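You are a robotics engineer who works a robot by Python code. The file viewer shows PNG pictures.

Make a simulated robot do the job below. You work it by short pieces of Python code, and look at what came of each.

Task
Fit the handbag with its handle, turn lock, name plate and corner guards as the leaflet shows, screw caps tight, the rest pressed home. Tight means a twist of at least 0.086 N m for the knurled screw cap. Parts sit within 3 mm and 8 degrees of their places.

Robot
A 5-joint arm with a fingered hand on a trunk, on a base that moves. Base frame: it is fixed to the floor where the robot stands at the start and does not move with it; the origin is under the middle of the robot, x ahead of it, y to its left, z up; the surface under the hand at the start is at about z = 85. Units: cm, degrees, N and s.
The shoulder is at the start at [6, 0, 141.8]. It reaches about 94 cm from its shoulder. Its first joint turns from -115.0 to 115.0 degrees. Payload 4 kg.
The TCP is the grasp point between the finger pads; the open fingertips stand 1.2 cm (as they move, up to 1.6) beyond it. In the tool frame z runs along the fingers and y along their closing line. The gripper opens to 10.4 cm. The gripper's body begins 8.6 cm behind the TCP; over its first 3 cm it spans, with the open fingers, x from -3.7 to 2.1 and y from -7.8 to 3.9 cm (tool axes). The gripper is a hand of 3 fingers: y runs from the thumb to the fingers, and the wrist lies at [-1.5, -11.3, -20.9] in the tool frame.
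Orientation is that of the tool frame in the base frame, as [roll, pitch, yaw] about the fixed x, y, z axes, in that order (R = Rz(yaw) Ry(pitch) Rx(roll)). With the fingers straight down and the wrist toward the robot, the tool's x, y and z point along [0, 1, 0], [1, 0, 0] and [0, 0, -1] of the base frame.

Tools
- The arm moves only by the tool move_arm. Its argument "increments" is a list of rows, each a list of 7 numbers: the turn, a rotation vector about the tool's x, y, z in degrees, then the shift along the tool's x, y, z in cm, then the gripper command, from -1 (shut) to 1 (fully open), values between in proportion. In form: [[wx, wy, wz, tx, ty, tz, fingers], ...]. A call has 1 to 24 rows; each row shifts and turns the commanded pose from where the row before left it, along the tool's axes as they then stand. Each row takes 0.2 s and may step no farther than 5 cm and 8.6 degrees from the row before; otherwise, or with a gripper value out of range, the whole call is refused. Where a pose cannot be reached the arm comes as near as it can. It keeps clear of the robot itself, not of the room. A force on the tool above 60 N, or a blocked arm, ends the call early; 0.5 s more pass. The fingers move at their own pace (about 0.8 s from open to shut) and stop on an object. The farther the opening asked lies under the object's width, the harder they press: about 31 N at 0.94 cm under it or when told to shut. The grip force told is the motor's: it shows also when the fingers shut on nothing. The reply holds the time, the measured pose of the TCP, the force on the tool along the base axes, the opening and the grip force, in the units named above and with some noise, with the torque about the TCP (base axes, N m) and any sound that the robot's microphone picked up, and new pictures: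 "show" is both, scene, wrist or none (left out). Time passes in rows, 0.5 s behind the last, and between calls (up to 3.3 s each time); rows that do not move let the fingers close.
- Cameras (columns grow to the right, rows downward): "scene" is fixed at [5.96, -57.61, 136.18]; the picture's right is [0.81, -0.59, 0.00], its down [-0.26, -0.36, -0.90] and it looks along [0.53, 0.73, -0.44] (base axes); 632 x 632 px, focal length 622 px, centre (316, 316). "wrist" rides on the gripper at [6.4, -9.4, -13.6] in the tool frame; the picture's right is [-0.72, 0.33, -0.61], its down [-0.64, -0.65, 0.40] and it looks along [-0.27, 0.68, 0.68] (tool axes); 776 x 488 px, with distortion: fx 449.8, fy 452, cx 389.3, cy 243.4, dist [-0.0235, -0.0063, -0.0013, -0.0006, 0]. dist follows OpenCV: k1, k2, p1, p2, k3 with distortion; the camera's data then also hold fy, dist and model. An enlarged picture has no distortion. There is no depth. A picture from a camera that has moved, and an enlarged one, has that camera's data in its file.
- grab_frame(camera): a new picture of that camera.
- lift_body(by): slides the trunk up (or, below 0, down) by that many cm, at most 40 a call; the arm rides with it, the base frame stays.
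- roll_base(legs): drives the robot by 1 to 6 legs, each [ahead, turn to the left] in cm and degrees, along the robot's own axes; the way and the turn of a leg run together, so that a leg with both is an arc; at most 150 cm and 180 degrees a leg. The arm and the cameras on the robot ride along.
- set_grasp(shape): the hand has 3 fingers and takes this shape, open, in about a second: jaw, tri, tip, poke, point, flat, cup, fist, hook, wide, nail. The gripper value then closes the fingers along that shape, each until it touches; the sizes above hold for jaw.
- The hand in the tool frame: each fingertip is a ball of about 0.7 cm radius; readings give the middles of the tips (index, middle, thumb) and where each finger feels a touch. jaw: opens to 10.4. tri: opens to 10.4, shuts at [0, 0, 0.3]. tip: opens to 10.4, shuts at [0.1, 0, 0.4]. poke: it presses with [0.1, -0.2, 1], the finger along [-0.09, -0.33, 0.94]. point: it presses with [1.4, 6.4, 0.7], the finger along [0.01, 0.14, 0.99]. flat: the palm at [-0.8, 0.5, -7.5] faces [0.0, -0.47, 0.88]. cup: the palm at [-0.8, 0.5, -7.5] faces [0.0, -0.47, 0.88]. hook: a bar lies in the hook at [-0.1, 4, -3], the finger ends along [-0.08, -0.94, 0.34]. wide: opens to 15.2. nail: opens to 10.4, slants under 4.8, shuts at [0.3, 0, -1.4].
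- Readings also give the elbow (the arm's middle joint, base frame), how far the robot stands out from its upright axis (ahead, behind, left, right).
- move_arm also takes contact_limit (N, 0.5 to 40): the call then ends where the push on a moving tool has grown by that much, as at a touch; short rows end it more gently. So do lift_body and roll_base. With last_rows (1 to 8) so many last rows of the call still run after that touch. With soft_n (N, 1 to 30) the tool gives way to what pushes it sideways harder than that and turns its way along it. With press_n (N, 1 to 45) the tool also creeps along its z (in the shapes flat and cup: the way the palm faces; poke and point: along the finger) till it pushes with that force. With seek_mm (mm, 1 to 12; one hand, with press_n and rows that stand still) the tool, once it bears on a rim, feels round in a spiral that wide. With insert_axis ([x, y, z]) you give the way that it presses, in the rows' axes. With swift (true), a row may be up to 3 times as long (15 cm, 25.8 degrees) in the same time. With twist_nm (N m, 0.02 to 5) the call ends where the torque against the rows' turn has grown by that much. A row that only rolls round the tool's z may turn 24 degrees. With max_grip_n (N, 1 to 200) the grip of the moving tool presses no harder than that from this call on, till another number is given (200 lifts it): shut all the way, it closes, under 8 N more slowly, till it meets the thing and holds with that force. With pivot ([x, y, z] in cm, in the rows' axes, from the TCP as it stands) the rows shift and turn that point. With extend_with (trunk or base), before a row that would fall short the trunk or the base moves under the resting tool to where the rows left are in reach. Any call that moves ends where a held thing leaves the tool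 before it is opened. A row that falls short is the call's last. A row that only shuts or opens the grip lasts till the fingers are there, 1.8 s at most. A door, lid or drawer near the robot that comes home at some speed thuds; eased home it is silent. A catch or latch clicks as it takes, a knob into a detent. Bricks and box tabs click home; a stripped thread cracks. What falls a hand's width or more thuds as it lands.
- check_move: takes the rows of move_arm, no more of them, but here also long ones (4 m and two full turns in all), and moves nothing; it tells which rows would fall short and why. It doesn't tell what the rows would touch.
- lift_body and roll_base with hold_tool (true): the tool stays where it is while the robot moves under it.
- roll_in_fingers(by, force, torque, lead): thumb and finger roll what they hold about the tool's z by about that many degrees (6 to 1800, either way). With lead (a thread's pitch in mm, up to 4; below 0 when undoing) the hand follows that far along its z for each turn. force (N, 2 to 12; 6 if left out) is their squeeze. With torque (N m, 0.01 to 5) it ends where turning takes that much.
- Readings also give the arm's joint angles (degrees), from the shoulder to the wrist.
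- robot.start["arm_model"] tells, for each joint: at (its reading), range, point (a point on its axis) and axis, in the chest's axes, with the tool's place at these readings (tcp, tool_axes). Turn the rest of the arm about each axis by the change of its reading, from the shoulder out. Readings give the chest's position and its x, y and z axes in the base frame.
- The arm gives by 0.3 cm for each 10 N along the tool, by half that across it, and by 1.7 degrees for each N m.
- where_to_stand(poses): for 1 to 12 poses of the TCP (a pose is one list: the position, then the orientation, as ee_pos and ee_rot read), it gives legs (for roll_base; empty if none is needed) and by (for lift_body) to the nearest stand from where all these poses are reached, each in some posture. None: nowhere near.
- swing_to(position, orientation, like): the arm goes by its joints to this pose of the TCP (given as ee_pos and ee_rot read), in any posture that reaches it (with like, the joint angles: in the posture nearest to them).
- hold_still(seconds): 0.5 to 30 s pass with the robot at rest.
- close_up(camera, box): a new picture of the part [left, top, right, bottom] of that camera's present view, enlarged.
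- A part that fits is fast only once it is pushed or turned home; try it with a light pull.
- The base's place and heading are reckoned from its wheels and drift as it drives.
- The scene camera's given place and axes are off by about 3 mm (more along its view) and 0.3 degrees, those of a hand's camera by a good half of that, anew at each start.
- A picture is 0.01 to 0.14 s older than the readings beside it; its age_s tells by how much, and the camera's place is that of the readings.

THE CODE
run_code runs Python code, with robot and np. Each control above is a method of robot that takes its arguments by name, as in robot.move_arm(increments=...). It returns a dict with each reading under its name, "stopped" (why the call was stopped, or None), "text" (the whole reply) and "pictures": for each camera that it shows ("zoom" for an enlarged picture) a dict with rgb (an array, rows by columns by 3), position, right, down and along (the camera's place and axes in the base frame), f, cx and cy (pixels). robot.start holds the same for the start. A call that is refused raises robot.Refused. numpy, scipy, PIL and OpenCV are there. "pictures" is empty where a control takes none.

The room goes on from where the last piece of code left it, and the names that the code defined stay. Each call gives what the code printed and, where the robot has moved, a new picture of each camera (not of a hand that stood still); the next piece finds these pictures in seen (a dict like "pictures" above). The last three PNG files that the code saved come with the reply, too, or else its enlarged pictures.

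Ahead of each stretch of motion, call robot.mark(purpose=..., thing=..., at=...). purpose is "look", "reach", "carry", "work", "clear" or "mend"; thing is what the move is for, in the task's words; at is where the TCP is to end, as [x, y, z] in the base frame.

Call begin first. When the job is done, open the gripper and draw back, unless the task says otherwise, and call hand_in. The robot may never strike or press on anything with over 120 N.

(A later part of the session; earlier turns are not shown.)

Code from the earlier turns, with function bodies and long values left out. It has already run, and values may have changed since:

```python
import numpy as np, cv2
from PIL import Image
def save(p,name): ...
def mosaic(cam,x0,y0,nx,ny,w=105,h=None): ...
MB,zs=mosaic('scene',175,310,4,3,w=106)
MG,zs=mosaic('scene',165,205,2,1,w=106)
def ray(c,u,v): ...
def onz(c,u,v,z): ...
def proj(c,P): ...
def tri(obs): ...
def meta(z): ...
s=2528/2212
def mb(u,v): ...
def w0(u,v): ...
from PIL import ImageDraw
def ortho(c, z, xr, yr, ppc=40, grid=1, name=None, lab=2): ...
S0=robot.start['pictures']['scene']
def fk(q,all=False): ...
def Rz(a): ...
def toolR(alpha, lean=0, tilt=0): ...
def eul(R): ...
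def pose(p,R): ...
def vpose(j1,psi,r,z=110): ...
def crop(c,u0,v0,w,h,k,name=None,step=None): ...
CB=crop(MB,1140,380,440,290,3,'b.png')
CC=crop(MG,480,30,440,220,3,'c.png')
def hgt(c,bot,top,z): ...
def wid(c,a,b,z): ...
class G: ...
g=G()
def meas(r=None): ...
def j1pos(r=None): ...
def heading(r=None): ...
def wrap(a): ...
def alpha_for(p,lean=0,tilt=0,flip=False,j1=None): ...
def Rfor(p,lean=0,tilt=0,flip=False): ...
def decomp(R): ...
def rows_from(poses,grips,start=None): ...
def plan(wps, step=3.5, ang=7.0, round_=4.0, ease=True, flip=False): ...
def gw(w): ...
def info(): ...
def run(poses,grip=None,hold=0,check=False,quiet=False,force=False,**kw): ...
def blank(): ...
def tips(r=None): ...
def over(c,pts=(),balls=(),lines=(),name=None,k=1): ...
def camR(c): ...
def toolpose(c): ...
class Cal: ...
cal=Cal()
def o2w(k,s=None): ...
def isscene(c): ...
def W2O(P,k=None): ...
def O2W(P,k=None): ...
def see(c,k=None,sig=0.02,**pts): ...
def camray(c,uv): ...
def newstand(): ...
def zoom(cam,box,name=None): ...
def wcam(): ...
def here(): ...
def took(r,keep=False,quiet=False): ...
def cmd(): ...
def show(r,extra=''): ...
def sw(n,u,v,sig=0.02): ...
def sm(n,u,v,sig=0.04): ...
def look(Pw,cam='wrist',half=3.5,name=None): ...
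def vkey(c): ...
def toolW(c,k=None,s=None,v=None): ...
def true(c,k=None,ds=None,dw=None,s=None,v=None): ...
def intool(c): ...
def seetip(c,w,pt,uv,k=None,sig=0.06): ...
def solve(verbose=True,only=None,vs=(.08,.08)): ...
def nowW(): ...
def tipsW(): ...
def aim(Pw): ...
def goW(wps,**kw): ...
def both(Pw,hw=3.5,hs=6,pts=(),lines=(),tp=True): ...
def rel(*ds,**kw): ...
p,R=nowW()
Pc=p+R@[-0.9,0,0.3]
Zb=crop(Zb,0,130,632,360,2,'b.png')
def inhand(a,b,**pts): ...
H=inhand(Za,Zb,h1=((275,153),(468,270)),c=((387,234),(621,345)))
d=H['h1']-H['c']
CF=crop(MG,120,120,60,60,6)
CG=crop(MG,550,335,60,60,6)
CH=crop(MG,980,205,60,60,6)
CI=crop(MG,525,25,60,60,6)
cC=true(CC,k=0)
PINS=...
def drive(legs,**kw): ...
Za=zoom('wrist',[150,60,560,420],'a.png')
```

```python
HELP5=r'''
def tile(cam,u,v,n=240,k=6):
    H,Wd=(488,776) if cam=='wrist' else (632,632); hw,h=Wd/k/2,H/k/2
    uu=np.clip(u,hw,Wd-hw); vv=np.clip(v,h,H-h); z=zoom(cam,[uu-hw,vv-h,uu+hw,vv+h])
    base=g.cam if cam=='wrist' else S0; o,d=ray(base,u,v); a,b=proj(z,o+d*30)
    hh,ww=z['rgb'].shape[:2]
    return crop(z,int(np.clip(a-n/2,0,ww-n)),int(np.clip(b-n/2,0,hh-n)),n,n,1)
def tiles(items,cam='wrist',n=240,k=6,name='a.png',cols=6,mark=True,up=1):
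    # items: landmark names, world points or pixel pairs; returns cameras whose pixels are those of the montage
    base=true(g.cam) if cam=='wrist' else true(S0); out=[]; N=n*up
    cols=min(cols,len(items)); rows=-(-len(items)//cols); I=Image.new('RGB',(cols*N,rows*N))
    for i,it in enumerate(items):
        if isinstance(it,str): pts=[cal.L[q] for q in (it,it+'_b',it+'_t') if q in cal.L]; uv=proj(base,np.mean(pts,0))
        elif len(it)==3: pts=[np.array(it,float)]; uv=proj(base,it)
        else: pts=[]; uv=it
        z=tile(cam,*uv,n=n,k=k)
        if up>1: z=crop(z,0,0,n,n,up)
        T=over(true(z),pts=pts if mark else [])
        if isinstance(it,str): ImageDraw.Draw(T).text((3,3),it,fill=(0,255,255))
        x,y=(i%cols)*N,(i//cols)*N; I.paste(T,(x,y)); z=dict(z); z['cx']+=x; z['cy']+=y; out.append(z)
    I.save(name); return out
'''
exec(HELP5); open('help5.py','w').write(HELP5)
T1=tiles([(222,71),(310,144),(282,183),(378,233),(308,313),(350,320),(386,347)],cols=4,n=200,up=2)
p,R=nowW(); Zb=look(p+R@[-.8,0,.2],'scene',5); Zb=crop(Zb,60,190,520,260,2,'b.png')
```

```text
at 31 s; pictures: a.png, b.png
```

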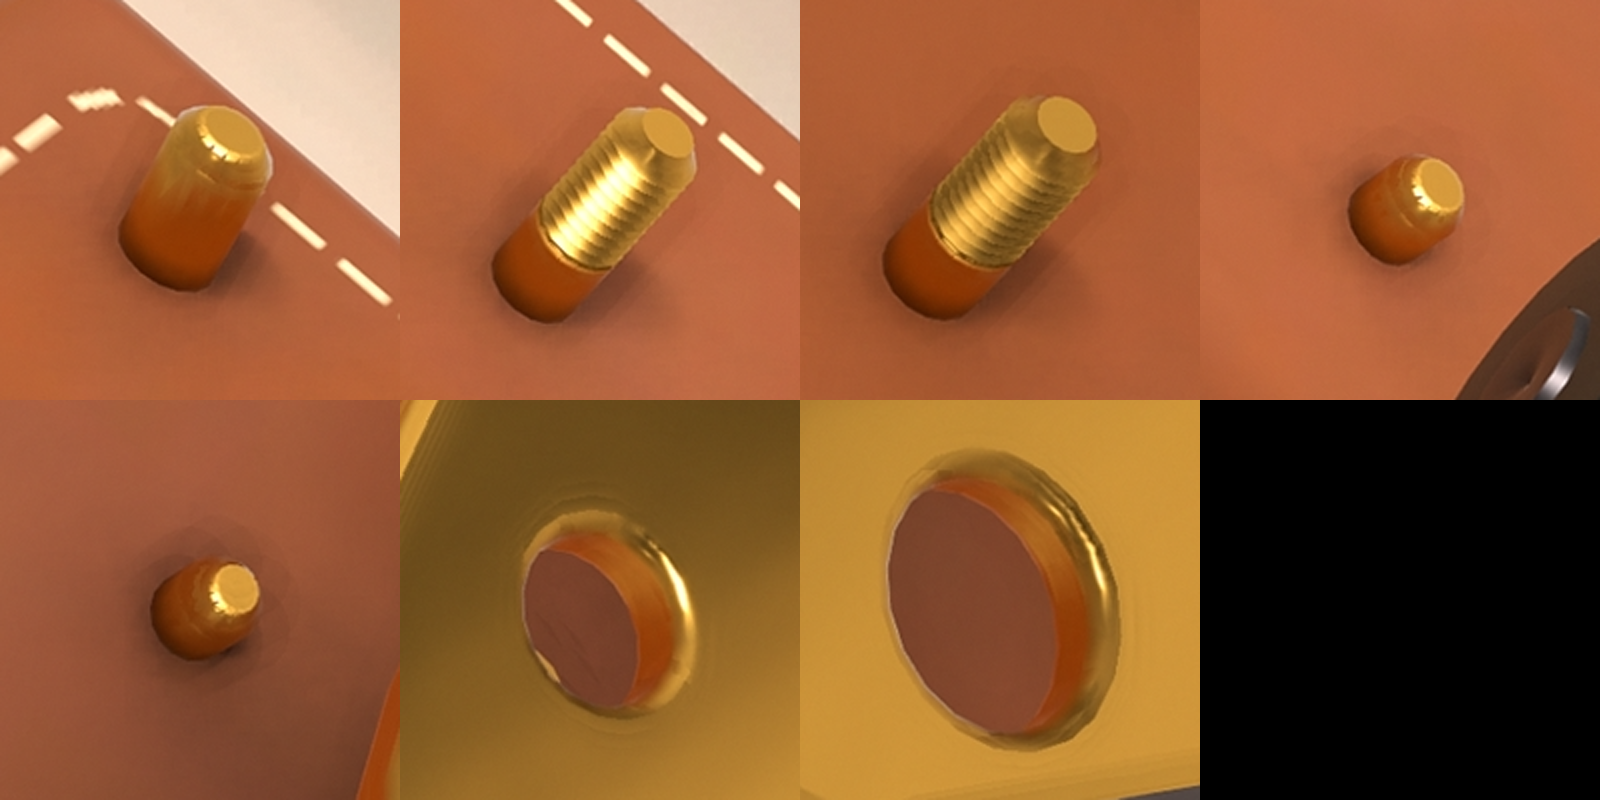

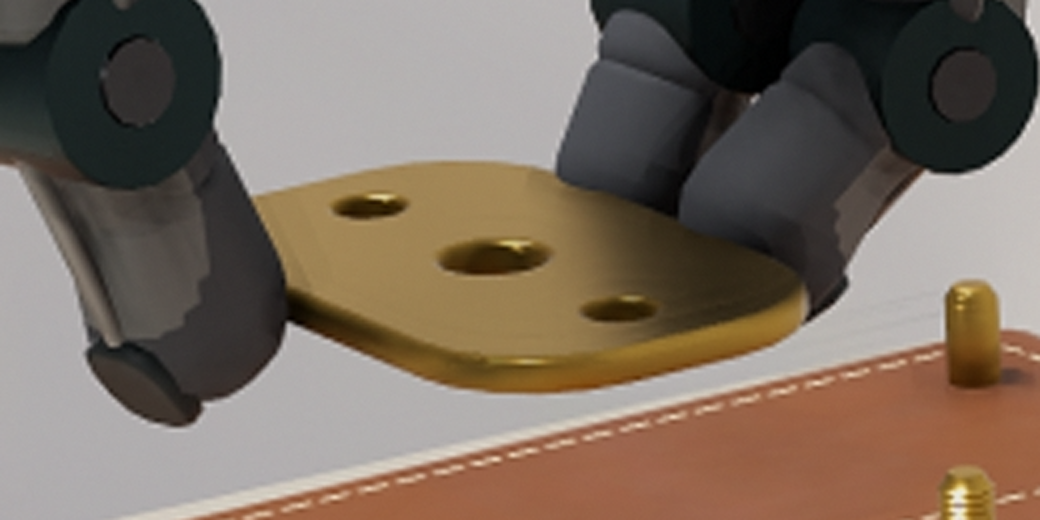

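```python
for c,n,t,b in zip(T1,['cfl','sfl','snl','np','pl'],[(229,133),(668,133),(1067,124),(1438,184),(234,587)],[(173,241),(541,274),(937,268),(1397,216),(197,613)]):
    see(c,**{n+'_t':t},sig=.015); see(c,**{n+'_b':b},sig=.025)
print('in-hand ray check',proj(intool(T1[5]),H['h1']),proj(intool(T1[6]),H['c']))
seetip(Zb,g.cam,H['h1'],(370,205),sig=.04); seetip(Zb,g.cam,H['c'],(494,255),sig=.04)
solve()
for n in PINS: print(n,cal.L[n+'_b'],cal.L[n+'_t'][2].round(2))
p,R=nowW(); print(p,decomp(R))
H2=inhand(T1[5],Zb,h1=((609,612),(370,205))); H2.update(inhand(T1[6],Zb,c=((1003,600),(494,255))))
d=cal.L['snl_t']+cal.L['sfl_t']-cal.L['snr_t']-cal.L['sfr_t']; print('bag yaw',np.degrees(np.arctan2(-d[0],d[1])),np.linalg.norm(d)/2)
blank()
```

```text
in-hand ray check [621.184 613.308] [1016.823  594.867]
rms cm 0.043 worst [(('tip', 1, 'W'), [-0.12, 0.1]), (('tip', 1, 'S'), [0.18, -0.08]), (('lp_c', 1, 'W'), [0.04, -0.01])]
scene [-0.25  -0.031  0.23  -0.019  0.232 -0.027] 
wrist [-0.056  0.143  0.137  0.271  0.212 -0.028] +- [0.053 0.054 0.077 0.118 0.099 0.14 ]
stand 2 [-2.039  0.307  2.249] view [-0.002 -0.    -0.001  0.017 -0.011 -0.   ]
snr [73.255 42.332 93.402] 94.76
sfr [77.247 42.577 93.404] 94.76
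snl [72.418 55.949 93.407] 94.76
sfl [76.419 56.192 93.411] 94.76
post [67.326 48.779 93.406] 94.27
pl [67.224 50.62  93.401] 93.75
pr [67.418 46.95  93.406] 93.75
np [75.143 49.29  93.413] 93.85
cnl [58.781 61.666 93.093] 93.98
cnr [60.417 34.821 93.092] 93.98
cfr [78.256 36.012 93.098] 93.97
cfl [76.601 62.827 93.107] 93.96
[ 64.179  49.778 100.009] (np.float64(0.07785074741101264), np.float64(-0.281438898461299), np.float64(-1.1344715951699142))
h1 W [64.062 50.836 99.849] tool [ 1.059 -0.119  0.152] miss [0.0, 0.0]
c W [64.157 49.027 99.858] tool [-0.75  -0.026  0.155] miss [0.006, 0.006]
bag yaw 3.4980760213353426 13.640632527919045
at 31 s; pictures: blank.png
```

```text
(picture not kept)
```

```python
def tcp_for(Pw,ptool,lean=None,tilt=None):
    # TCP (world) that puts the tool point ptool at the world point Pw
    lean=g.lean if lean is None else lean; tilt=g.tilt if tilt is None else tilt
    A,_=o2w(cal.k); p=np.array(Pw,float)
    for i in range(4): p=np.array(Pw,float)-A@Rfor(aim(p),lean,tilt,g.flip)@np.array(ptool,float)
    return p
tg=tcp_for(cal.L['post_t']+[0,0,0.6],H2['c']); print(tg)
r=goW([tg+[0,0,1.5],tg],step=1.5,round_=1.5)
p,R=nowW()
Za=look(cal.L['post_t']+[0,.9,0.2],'wrist',2.0); Zb=look(cal.L['post_t']+[0,0,.2],'scene',5); Zb=crop(Zb,100,190,440,260,3)
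pts=[cal.L['post_t'],cal.L['pl_t'],cal.L['pr_t'],p+R@H2['c'],p+R@H2['h1']]
over(true(Za),pts=pts,name='a.png'); over(true(Zb),pts=pts,name='b.png'); print(pts)
```

```text
[67.355 49.528 95.021]
t 32.8 odo [69.59 46.48 94.98] W [67.32 49.49 94.98] azW -0.4 lean -0.1 tilt -1.0 F [0.3, -0.3, 0.5] M [0.0, 0.01, -0.01] w 2.87 gf 6.7  
    touch: [[0.55, 1.62, 0.42], [-1.06, 1.68, 0.28], [0.11, -1.78, 0.32]]
[array([67.328, 48.778, 94.266]), array([67.225, 50.622, 93.748]), array([67.419, 46.949, 93.751]), array([67.293, 48.737, 94.831]), array([67.212, 50.546, 94.829])]
at 33 s; pictures: scene, wrist, a.png, b.png
```

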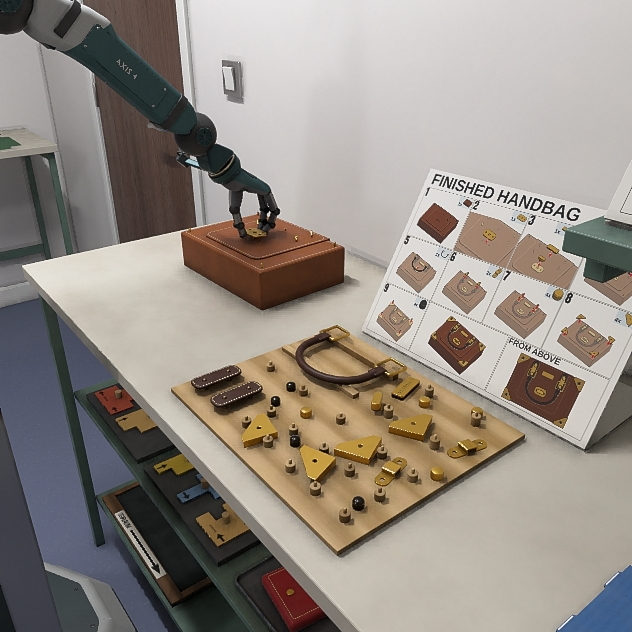

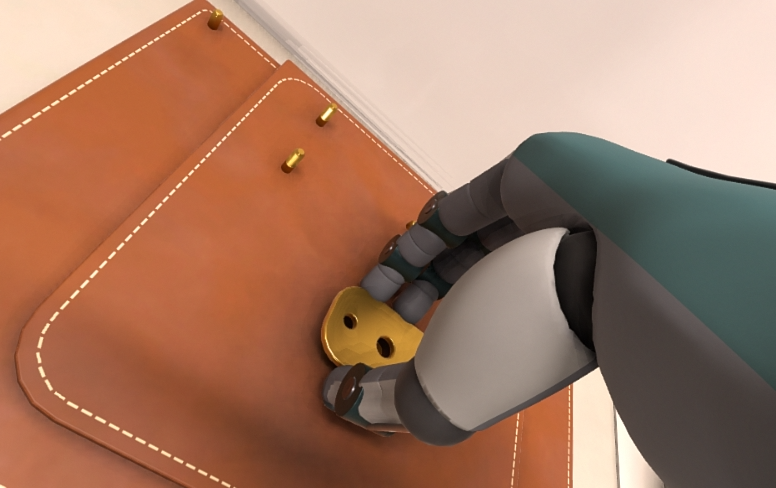

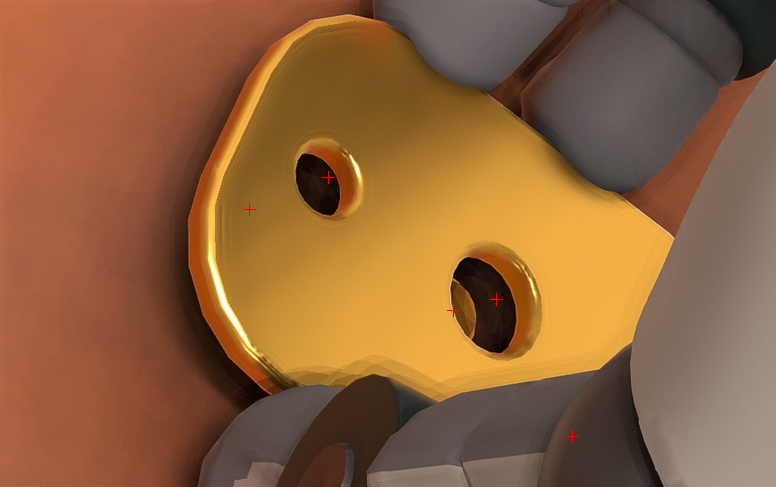

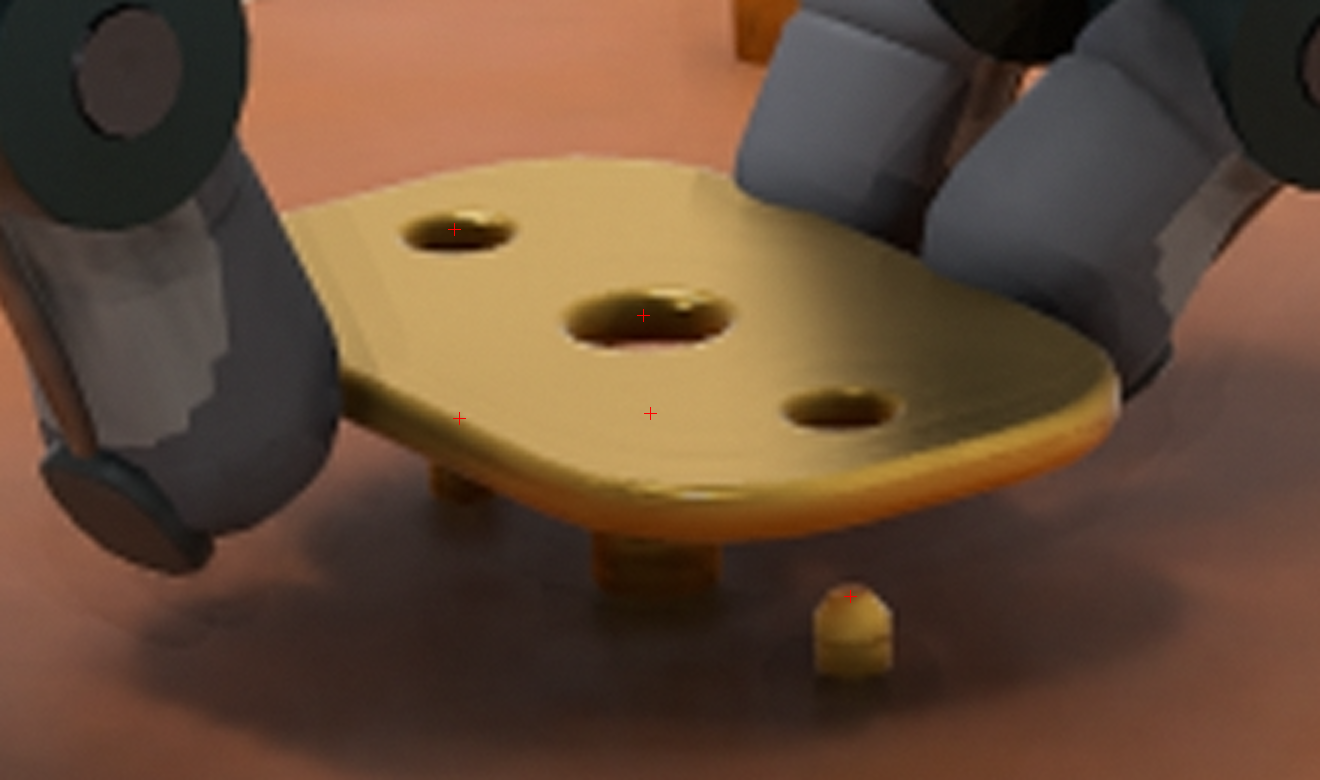

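```python
r=rel([0.02,0.04,-0.15],[0,0,-0.15],[0,0,-0.15],[0,0,-0.15],[0,0,-0.1],contact_limit=3)
p,R=nowW()
Za=look(cal.L['post_t']+[0,.9,0.2],'wrist',2.0); Zb=look(cal.L['post_t']+[0,0,.2],'scene',5); Zb=crop(Zb,100,190,440,260,2)
pts=[cal.L['post_t'],cal.L['pl_t'],cal.L['pr_t'],p+R@H2['c'],p+R@H2['h1']]
over(true(Za),pts=pts,name='a.png'); over(true(Zb),pts=pts,name='b.png'); print(pts)
```

```text
t 34.5 odo [69.53 46.54 94.53] W [67.26 49.54 94.53] azW -0.5 lean -0.0 tilt -0.9 F [0.4, 0.0, 0.2] M [0.02, 0.04, -0.01] w 2.86 gf 7.4 STOP: stopped in row 5: the force on the tool changed by as much as was asked; the commanded pose now lies on the row's line, as far along as the tool got 
    touch: [[0.59, 1.57, 0.38], [-1.12, 1.67, 0.34], [0.05, -1.89, 0.47]]
    stopped in row 5: the force on the tool changed by as much as was asked; the commanded pose now lies on the row's line, as far along as the tool got
[array([67.328, 48.778, 94.266]), array([67.225, 50.622, 93.748]), array([67.419, 46.949, 93.751]), array([67.23 , 48.787, 94.375]), array([67.152, 50.597, 94.375])]
at 35 s; pictures: scene, wrist, a.png, b.png
```

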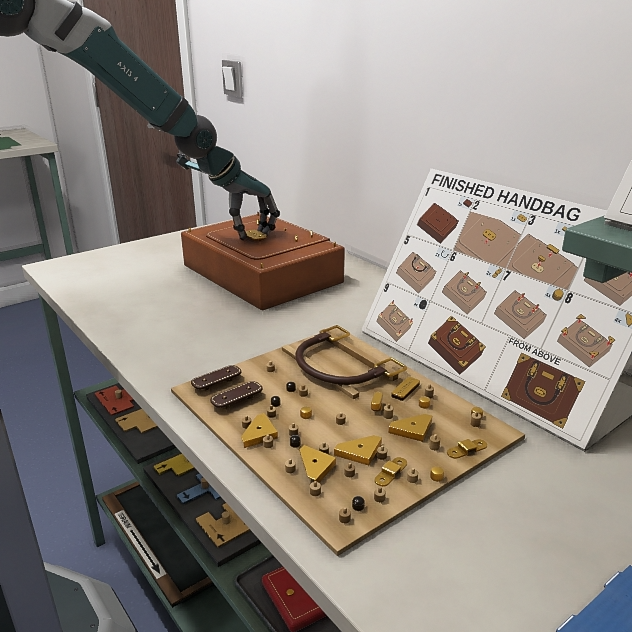

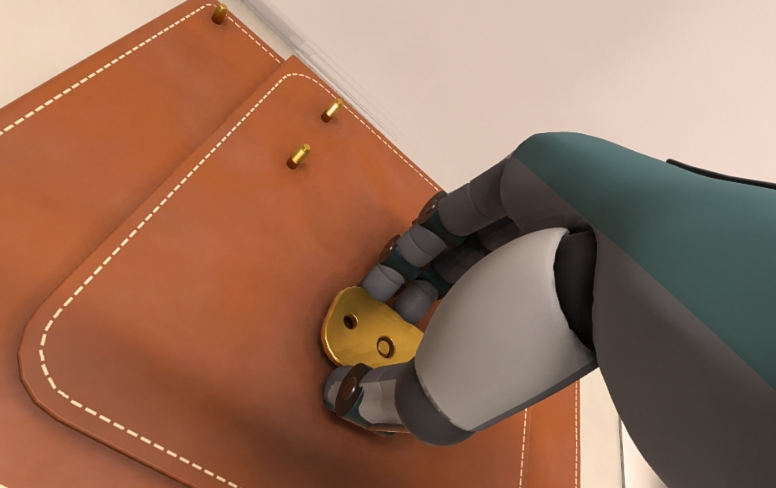

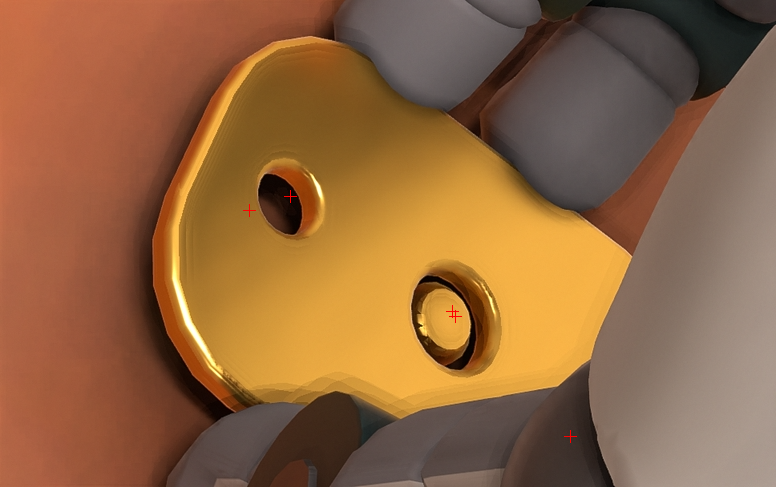

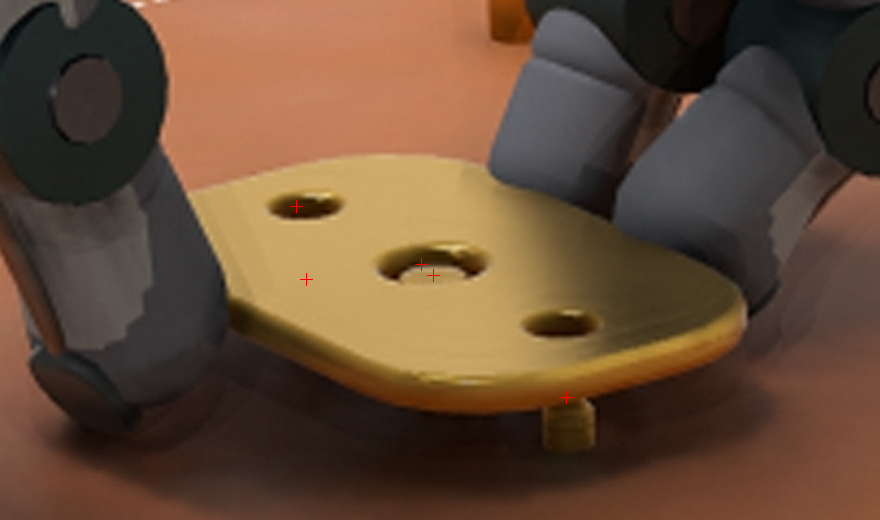

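```python
r=rel([0,0,0.02],[0,0,0],[0,0,0],grip=[gw(3.5),gw(4.0),gw(4.3)])
Za=look(cal.L['post_t']+[0,.9,-.4],'wrist',2.4); Zb=look(cal.L['post_t']+[0,0,-.2],'scene',5); Zb=crop(Zb,100,190,440,260,2)
pts=[cal.L['post_t'],cal.L['pl_t'],cal.L['pr_t']]
over(true(Za),pts=pts,name='a.png'); over(true(Zb),pts=pts,name='b.png')
```

```text
t 36.4 odo [69.61 46.55 94.48] W [67.34 49.55 94.48] azW -0.4 lean 0.0 tilt -1.0 F [0.4, -0.1, -0.2] M [0.02, 0.04, 0.02] w 4.48 gf 0.0  
    mean force: [0.09, -0.28, 0.31]
at 36 s; pictures: scene, wrist, a.png, b.png
```

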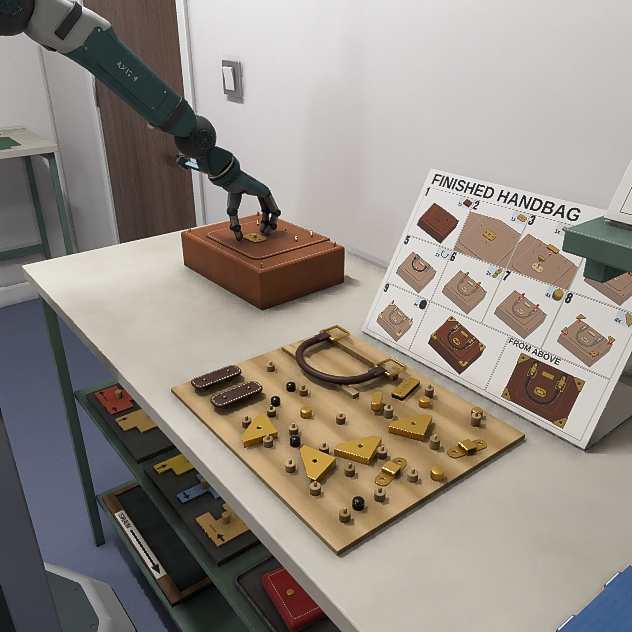

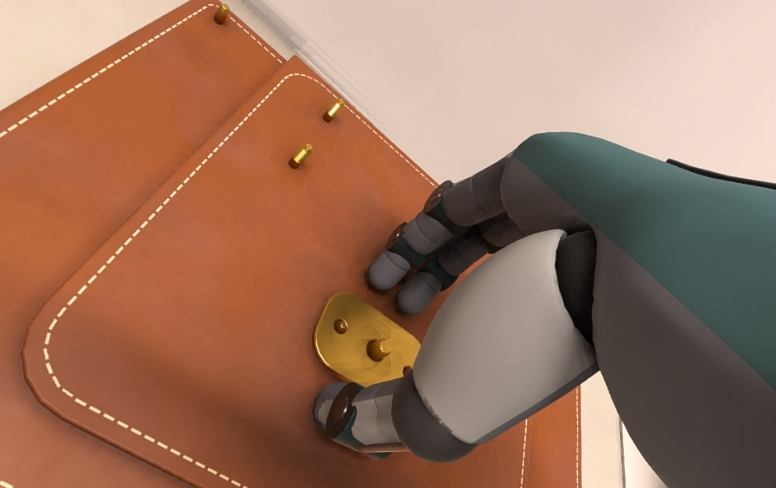

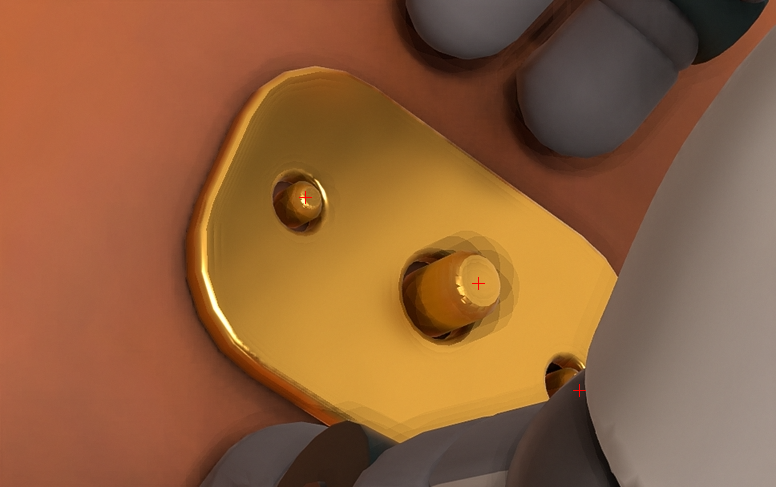

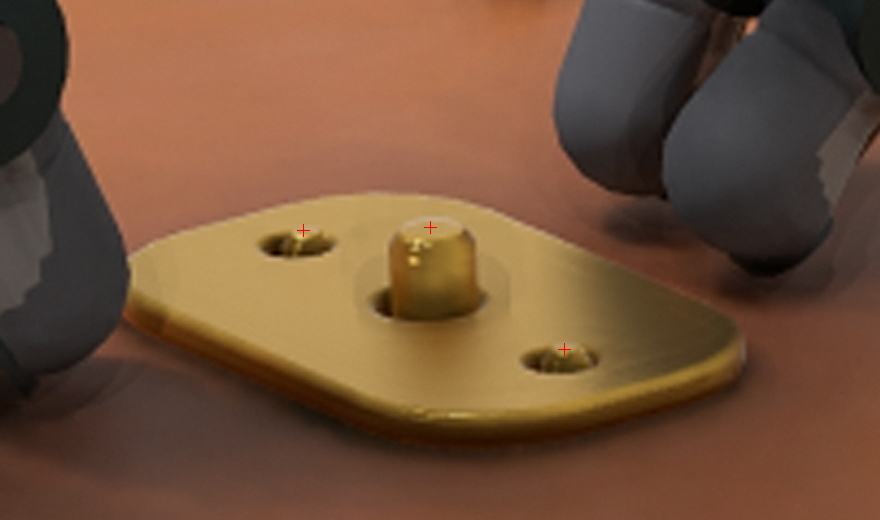

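```python
see(Za,post_t=(479,281),pl_t=(307,197))
robot.mark(purpose='work',thing='lock plate of the turn lock',at=[67.3,49.0,94.8])
r=rel([0,-0.1,0.6],[0,-0.25,0.15],[0,-0.15,0],[0,0,-0.2],grip=[gw(4.3),gw(2.5),gw(1.2),gw(1.2)])
r=rel([0,0,0],[0,0,0],[0,0,0],press_n=14)
Zb=look(cal.L['post_t']+[0,0,-.2],'scene',5); Zb=crop(Zb,100,190,440,260,2,'b.png')
```

```text
t 37.7 odo [69.67 46.03 94.94] W [67.42 49.04 94.94] azW -0.5 lean -0.3 tilt -1.0 F [0.5, -0.4, -0.2] M [0.0, -0.01, 0.02] w 1.38 gf 0.4  
t 38.8 odo [69.62 45.98 94.85] W [67.37 48.98 94.85] azW -0.5 lean -0.1 tilt -1.0 F [-1.9, -0.4, 13.5] M [0.09, 0.23, -0.03] w 1.04 gf 0.1  
    mean force: [-1.66, 0.16, 10.24]
    touch: [-, -, [0.28, -1.65, 1.22]]
at 39 s; pictures: scene, wrist, b.png
```

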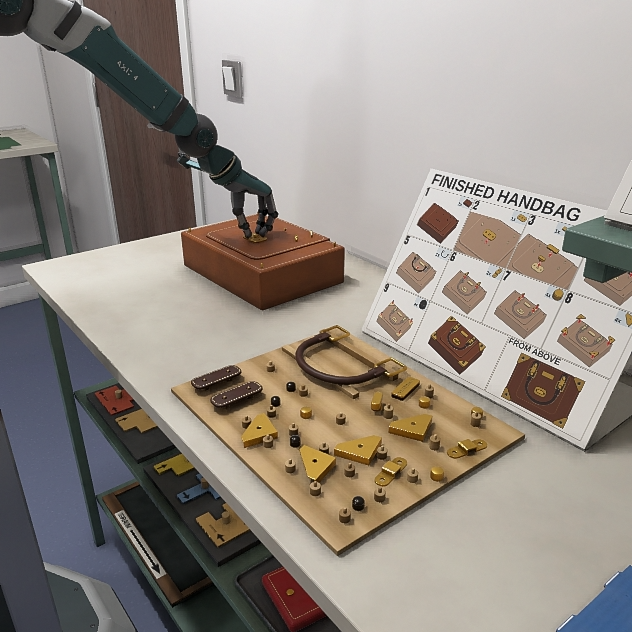

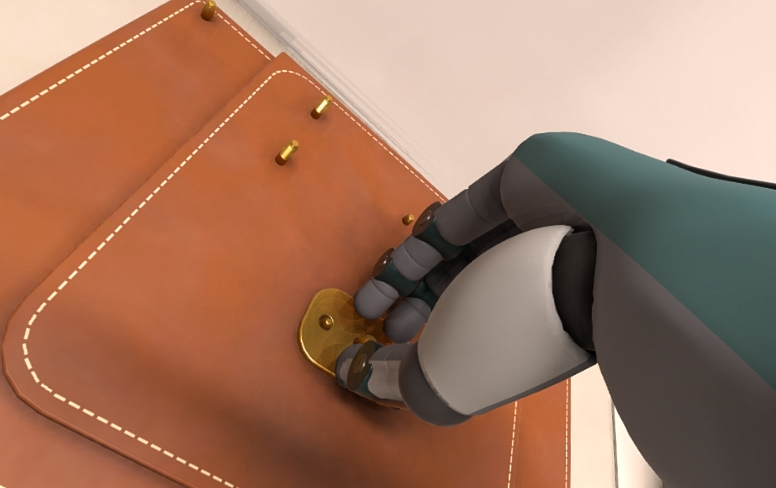

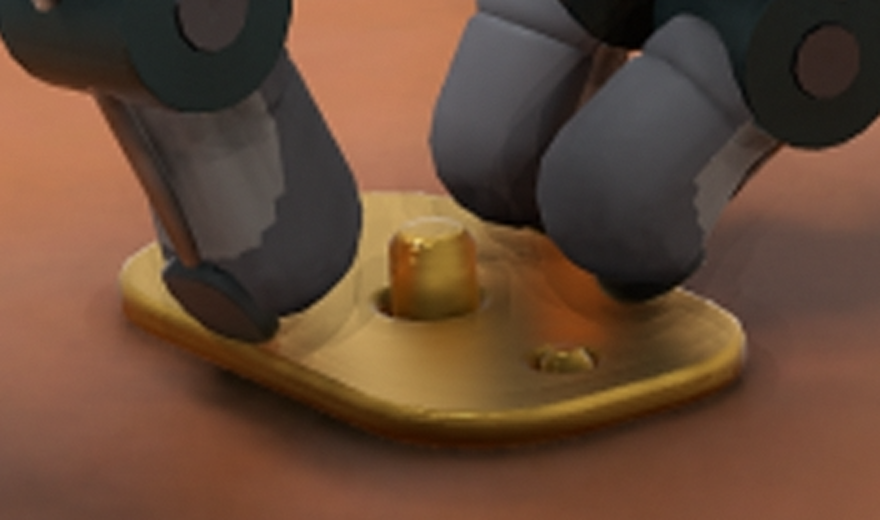

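```python
robot.mark(purpose='clear',thing='lock plate of the turn lock',at=[62,48,100])
g.tilt=0
r=goW([[67.3,49.0,98.5],[62,47,100]],step=2.5,round_=2.5)
MB2,_=mosaic('scene',270,312,2,2,w=106)
A1=ortho(true(MB2),86.63,(52,67),(-11,3),ppc=55,grid=1,lab=1); A2=ortho(true(MB2),87.58,(52,67),(-11,3),ppc=55,grid=1,lab=1)
Image.fromarray(np.hstack([np.array(A1),np.array(A2)])).save('a.png')
cB=true(CB,k=0); zb=85.92
print('knob base',onz(cB,186,605,zb),'name corners',[onz(cB,*p,86.63) for p in [(450,335),(668,420),(972,122),(765,42)]])
print('peg',hgt(cB,(1126,392),(1140,192),zb))
```

```text
t 40.3 odo [64.09 44.29 99.28] W [61.91 47.08 99.28] azW -2.5 lean -0.2 tilt -0.0 F [-0.5, -0.8, 0.0] M [0.01, 0.02, -0.03] w 1.05 gf 0.2  
knob base [55.036 -3.989 85.92 ] name corners [array([58.526, -3.153, 86.63 ]), array([59.101, -5.081, 86.63 ]), array([64.16 , -3.348, 86.63 ]), array([63.644, -1.424, 86.63 ])]
peg (array([63.124, -6.226, 85.92 ]), np.float64(1.908))
at 40 s; pictures: scene, wrist, a.png
```

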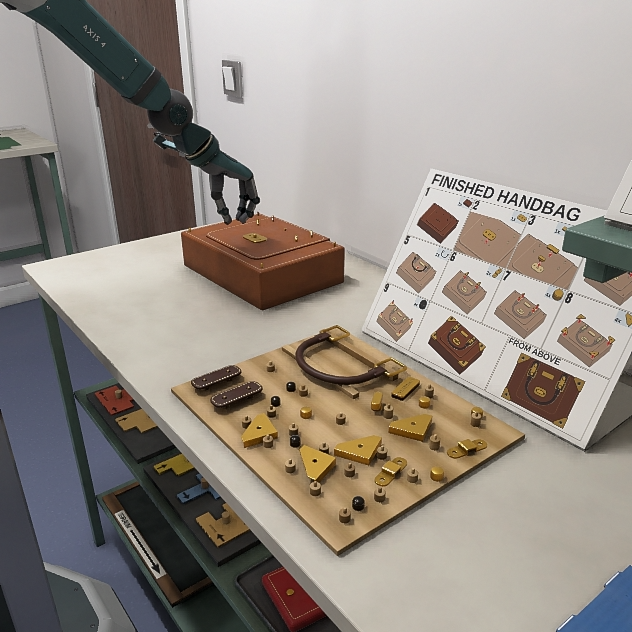

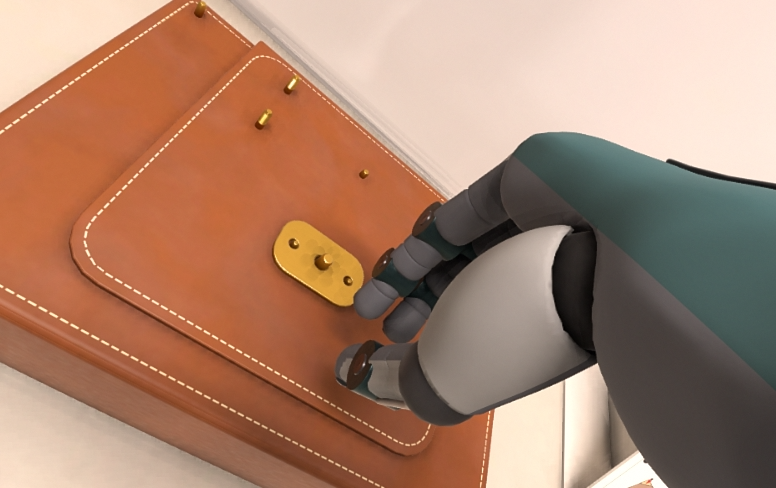

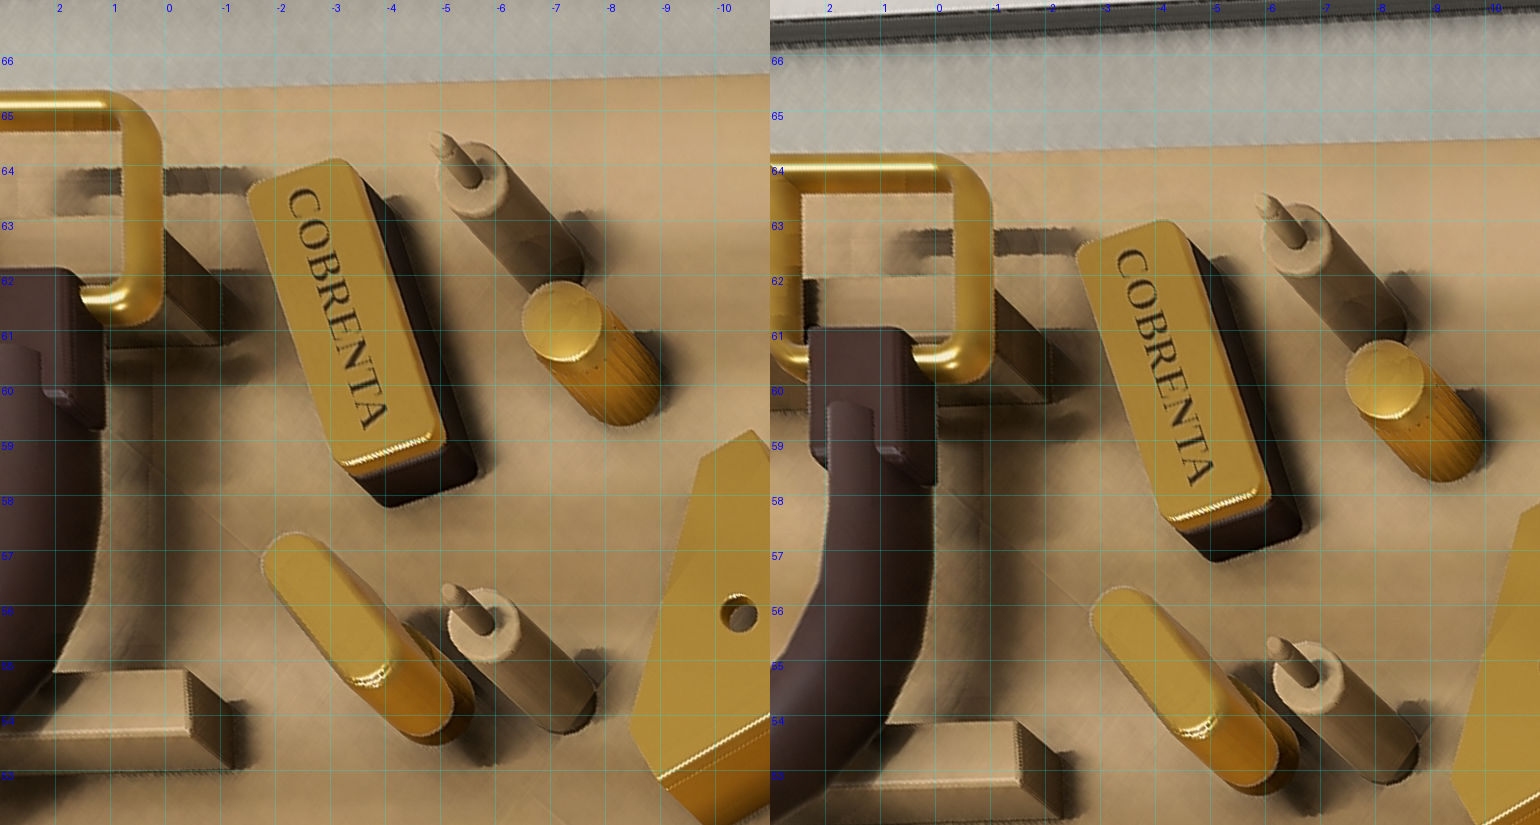

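```python
HELP6=r'''
def cmd():
    if g.cmd is not None and np.linalg.norm(g.cmd[0]-here()[0])>0.25 and np.linalg.norm(g.st['force'])<2.2: g.cmd=None
    return g.cmd if g.cmd is not None else here()
def shape(sh):
    r=took(robot.set_grasp(shape=sh),keep=True); g.grip=1.0; print('   tips',r['fingertips']); return r
def wsee(name='a.png',**kw):
    pass
'''
exec(HELP6); open('help6.py','w').write(HELP6)
T2=tiles(['cfl','sfl','snl','np','post','pl','pr'],cols=7,n=200,mark=True,name='c.png'); cam_T2=g.cam
KN=np.array([55.04,-3.99,87.1])
robot.mark(purpose='reach',thing='knob of the turn lock',at=[55.0,-4.0,87.5])
shape('tip')
drive([[0,-45]])
p,R=nowW(); Zb=look(p+[0,0,3],'scene',10,'b.png')
```

```text
t 41.2 odo [64.1  44.28 99.24] W [61.92 47.07 99.24] azW -2.5 lean -0.2 tilt 0.1 F [-0.6, -0.2, 0.9] M [-0.01, 0.02, 0.0] w 9.27 gf 0.1  
   tips [[-0.02, 5.63, 0.35], [-0.88, -0.52, -4.39], [0.06, -5.69, 0.21]]
t 44.0 odo [48.27  0.02 99.12] W [47.84  2.22 99.12] azW -46.2 lean 0.1 tilt 0.0 F [0.4, -0.7, -0.2] M [-0.01, -0.01, 0.04] w 9.68 gf 0.1  
   J1 W [  2.726  46.822 119.809] heading W 48.24 odo [0.23, 42.01, 46.0]
at 44 s; pictures: scene, wrist, c.png, b.png
```

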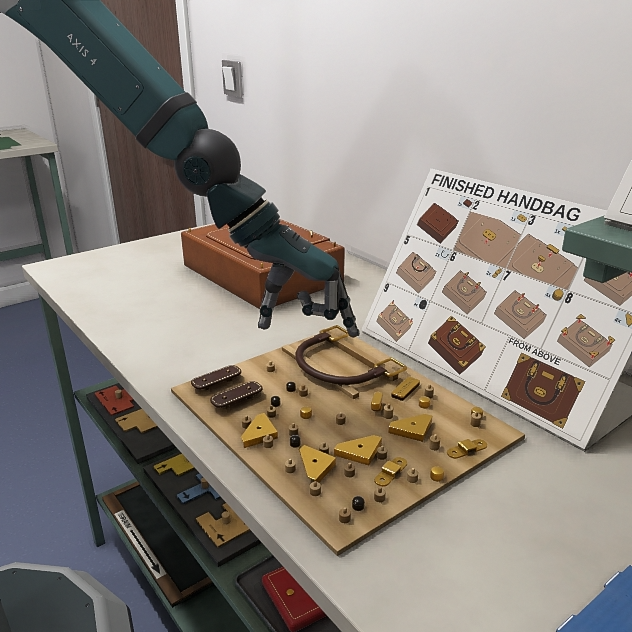

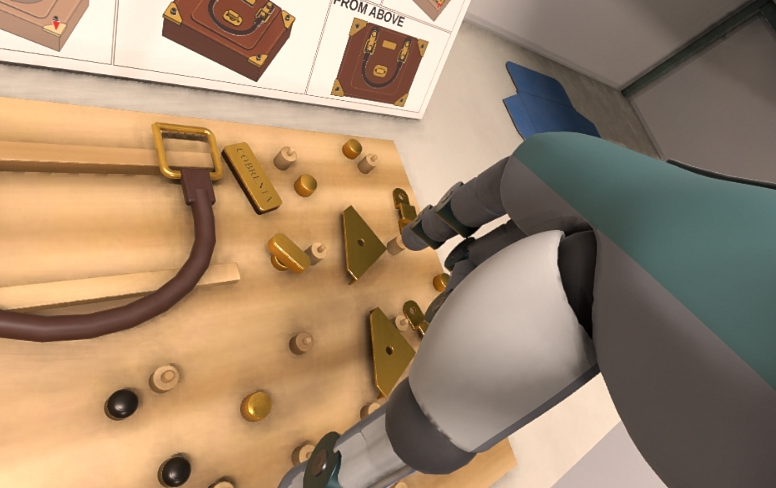

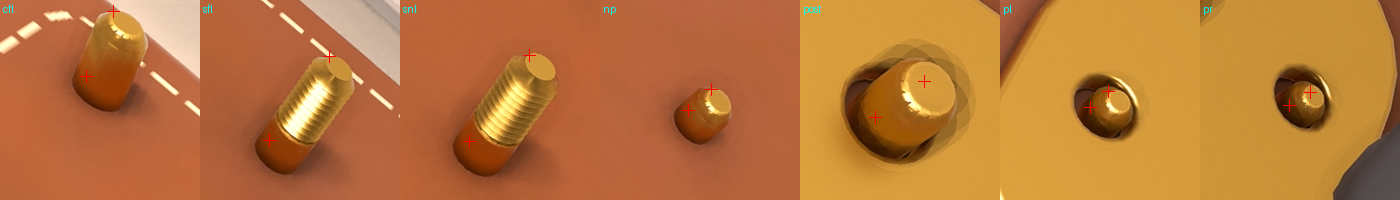

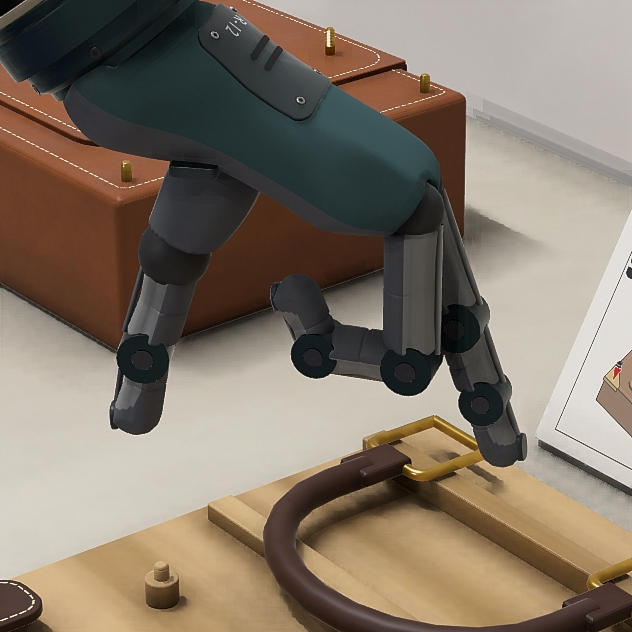

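```python
for c,n,t,b in zip(T2,['cfl','sfl','snl','np','post','pl','pr'],[(125,25),(337,68),(541,67),(718,102),(931,91),(1117,102),(1312,101)],[(98,88),(277,152),(477,152),(695,123),None,None,None]):
    see(c,**{n+'_t':t},sig=.02)
    if b: see(c,**{n+'_b':b},sig=.03)
NEW=dict(pa=(374,553,87.5),pb=(486,652,87.5),pc=(618,593,87.4),pd=(778,692,87.4),pe=(601,777,87.5),pf=(732,893,87.5),pg=(911,799,87.5),ph=(1081,708,87.4),pi=(1244,827,87.4),pj=(1069,925,87.5),pk=(885,1035,87.5),pn=(1359,650,87.94),pm=(1329,391,87.9),
 b1=(606,381,87.05),b2=(526,457,87.05),b3=(627,662,87.05),b4=(957,982,87.05),gcap4=(1369,833,87.03),G1=(438,612,86.88),G2=(730,785,86.88),G3=(967,708,86.88),G4=(1243,592,86.88))
tM=true(MB,k=0)
for n,(u,v,z) in NEW.items(): cal.L[n]=onz(tM,u*s,v*s,z); cal.prior[n]=(cal.L[n].copy(),np.array([3,3,.3]))
see(g.cam,sig=.15,p1=(168,375),p3=(309,341),p_knob=(323,248),p_far=(376,158),gcap1=(260,404))
solve(only=cal.k); cal.obs=cal.obs[:-5]
NA=['p1','p3','p_knob','pm','p_far','gcap1','gcap2','gcap3','G3','G4','rail_b','board_fr']
T3=tiles(NA,cols=6,n=220,name='a.png')
NB=['pm','G1','G2','G3','G4','gcap1','gcap3','gcap4','p3','p_far','p1','p2']
T4=tiles(NB,'scene',cols=6,n=110,up=2,name='b.png')
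```

```text
rms cm 0.119 worst [(('p_far', 3, 'W'), [0.1, -0.11]), (('gcap1', 3, 'W'), [-0.02, 0.15]), (('p_knob', 3, 'W'), [0.09, -0.07])]
stand 3 [-2.028 -0.159  0.933] view [ 0.    -0.003  0.034 -0.011 -0.012  0.   ]
at 51 s; pictures: a.png, b.png
```

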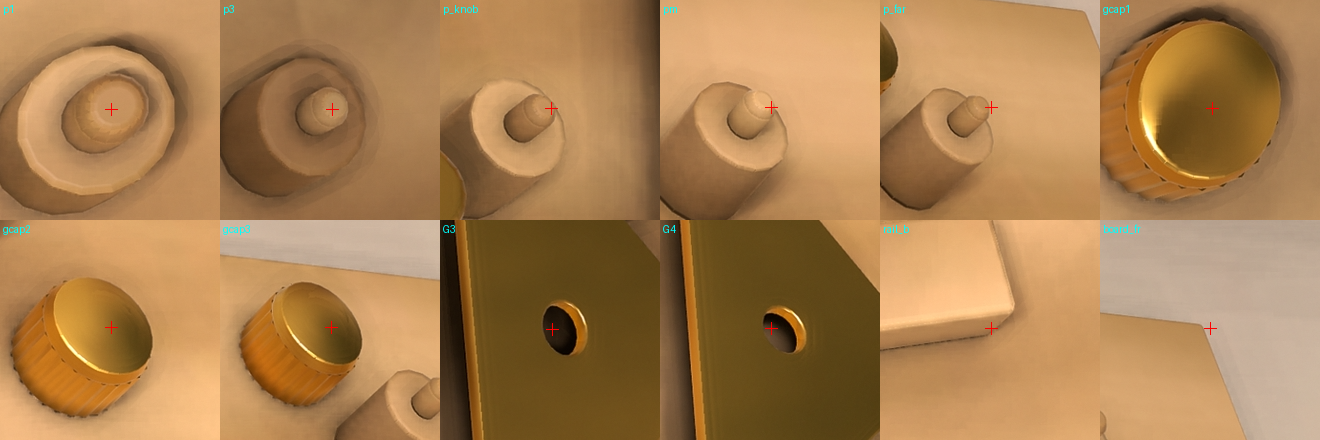

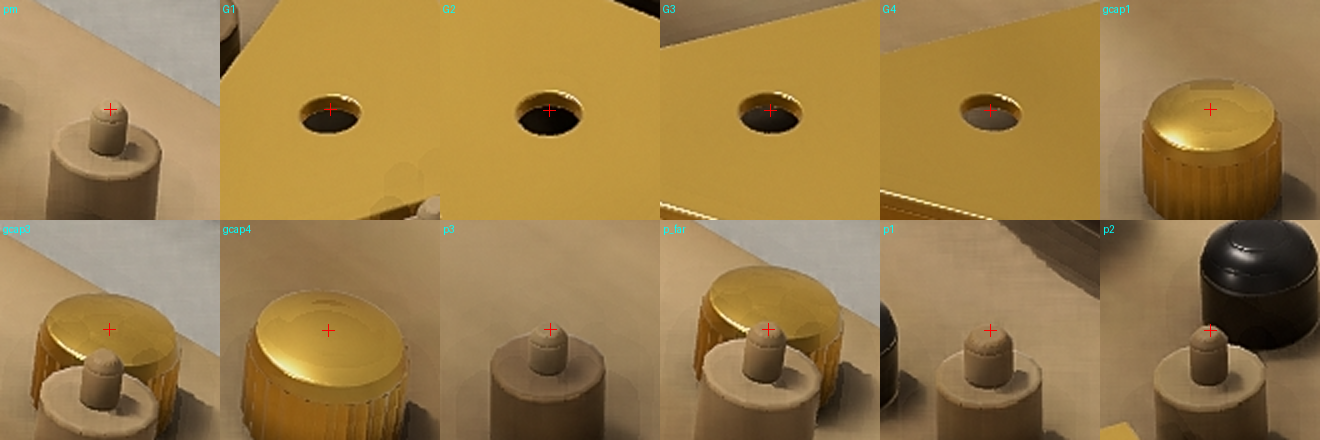

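```python
def clicks(T,names,uvs,sig=.02):
    for c,n,uv in zip(T,names,uvs):
        if uv: see(c,sig=sig,**{n:uv})
clicks(T3,NA,[(115,103),(330,103),(541,106),(760,101),(979,105),(1210,101),(103,325),(316,323),(565,327),(785,329),(991,335),(1201,324)],.025)
cal.obs=[o for o in cal.obs if not (isscene(o[0]) and o[1] in NB)]
clicks(T4,NB,[(110,106),(331,114),(549,113),(770,113),(991,112),(1211,115),(109,329),(330,338),(548,328),(766,327),(990,331),(1210,331)],.02)
cal.level+=[['G1','G2','G3','G4'],['gcap3','gcap4']]
solve()
for n in NA+['G1','G2','gcap4','board_fl','post_t','post_b']: print(n,cal.L[n])
zb=cal.L['rail_b'][2]; cB=true(CB,k=0); KN=onz(cB,186,605,zb); print('knob',KN,'J1',O2W(j1pos()))
def azW(Pw,lean=0,tilt=0,flip=False): return alpha_for(W2O(Pw),lean,tilt,flip)+cal.stand[cal.k][2]
print([(l,round(azW(KN,l),1)) for l in (0,2,4,6,8)])
g.lean=4.5; g.tilt=0
r=goW([KN+[-1,1,8],KN+[0,0,3.8]],step=2.5,grip=gw(2.6))
Za,Zb=both(KN+[0,0,2],hw=3,hs=5,pts=[KN,KN+[0,0,1.66],cal.L['p_knob']]); print(g.st['fingertips'])
```

```text
rms cm 0.040 worst [(('rail_b', 0, 'S'), [-0.09, 0.05]), (('tip', 1, 'W'), [-0.12, 0.1]), (('tip', 1, 'S'), [0.19, -0.08])]
scene [-0.221 -0.032  0.178  0.006  0.253 -0.018] 
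wrist [-0.063  0.138  0.105  0.302  0.278 -0.024] +- [0.05  0.05  0.072 0.098 0.092 0.133]
stand 3 [-1.938  0.118  0.684] view [ 0.    -0.003  0.034 -0.011 -0.012  0.   ]
p1 [48.725  4.885 87.472]
p3 [48.919 -3.609 87.322]
p_knob [54.983 -6.483 87.897]
pm [62.961 -6.275 87.871]
p_far [ 63.153 -14.761  87.891]
gcap1 [45.924  0.319 86.939]
gcap2 [60.771 -7.6   86.96 ]
gcap3 [ 64.711 -13.636  86.957]
G3 [ 46.845 -10.222  86.968]
G4 [ 55.453 -10.791  86.977]
rail_b [53.712 -0.516 85.884]
board_fr [ 66.739 -20.157  85.866]
G1 [38.57   0.542 86.967]
G2 [40.585 -9.146 86.968]
gcap4 [ 51.322 -19.169  86.958]
board_fl [65.827 18.785 85.858]
post_t [67.325 48.802 94.242]
post_b [67.323 48.803 93.378]
knob [55.028 -3.971 85.884] J1 [  2.949  46.522 119.809]
[(0, np.float64(-45.3)), (2, np.float64(-48.1)), (4, np.float64(-50.9)), (6, np.float64(-53.7)), (8, np.float64(-56.4))]
t 54.7 odo [56.42 -4.85 89.68] W [55.04 -4.07 89.68] azW -51.6 lean 4.5 tilt 0.1 F [0.0, 0.6, -0.1] M [0.03, 0.02, 0.02] w 2.45 gf 0.1  
[[-0.04, 2.01, 0.43], [-0.92, -0.38, -4.71], [0.04, -2.04, 0.33]]
at 55 s; pictures: scene, wrist, a.png, b.png
```

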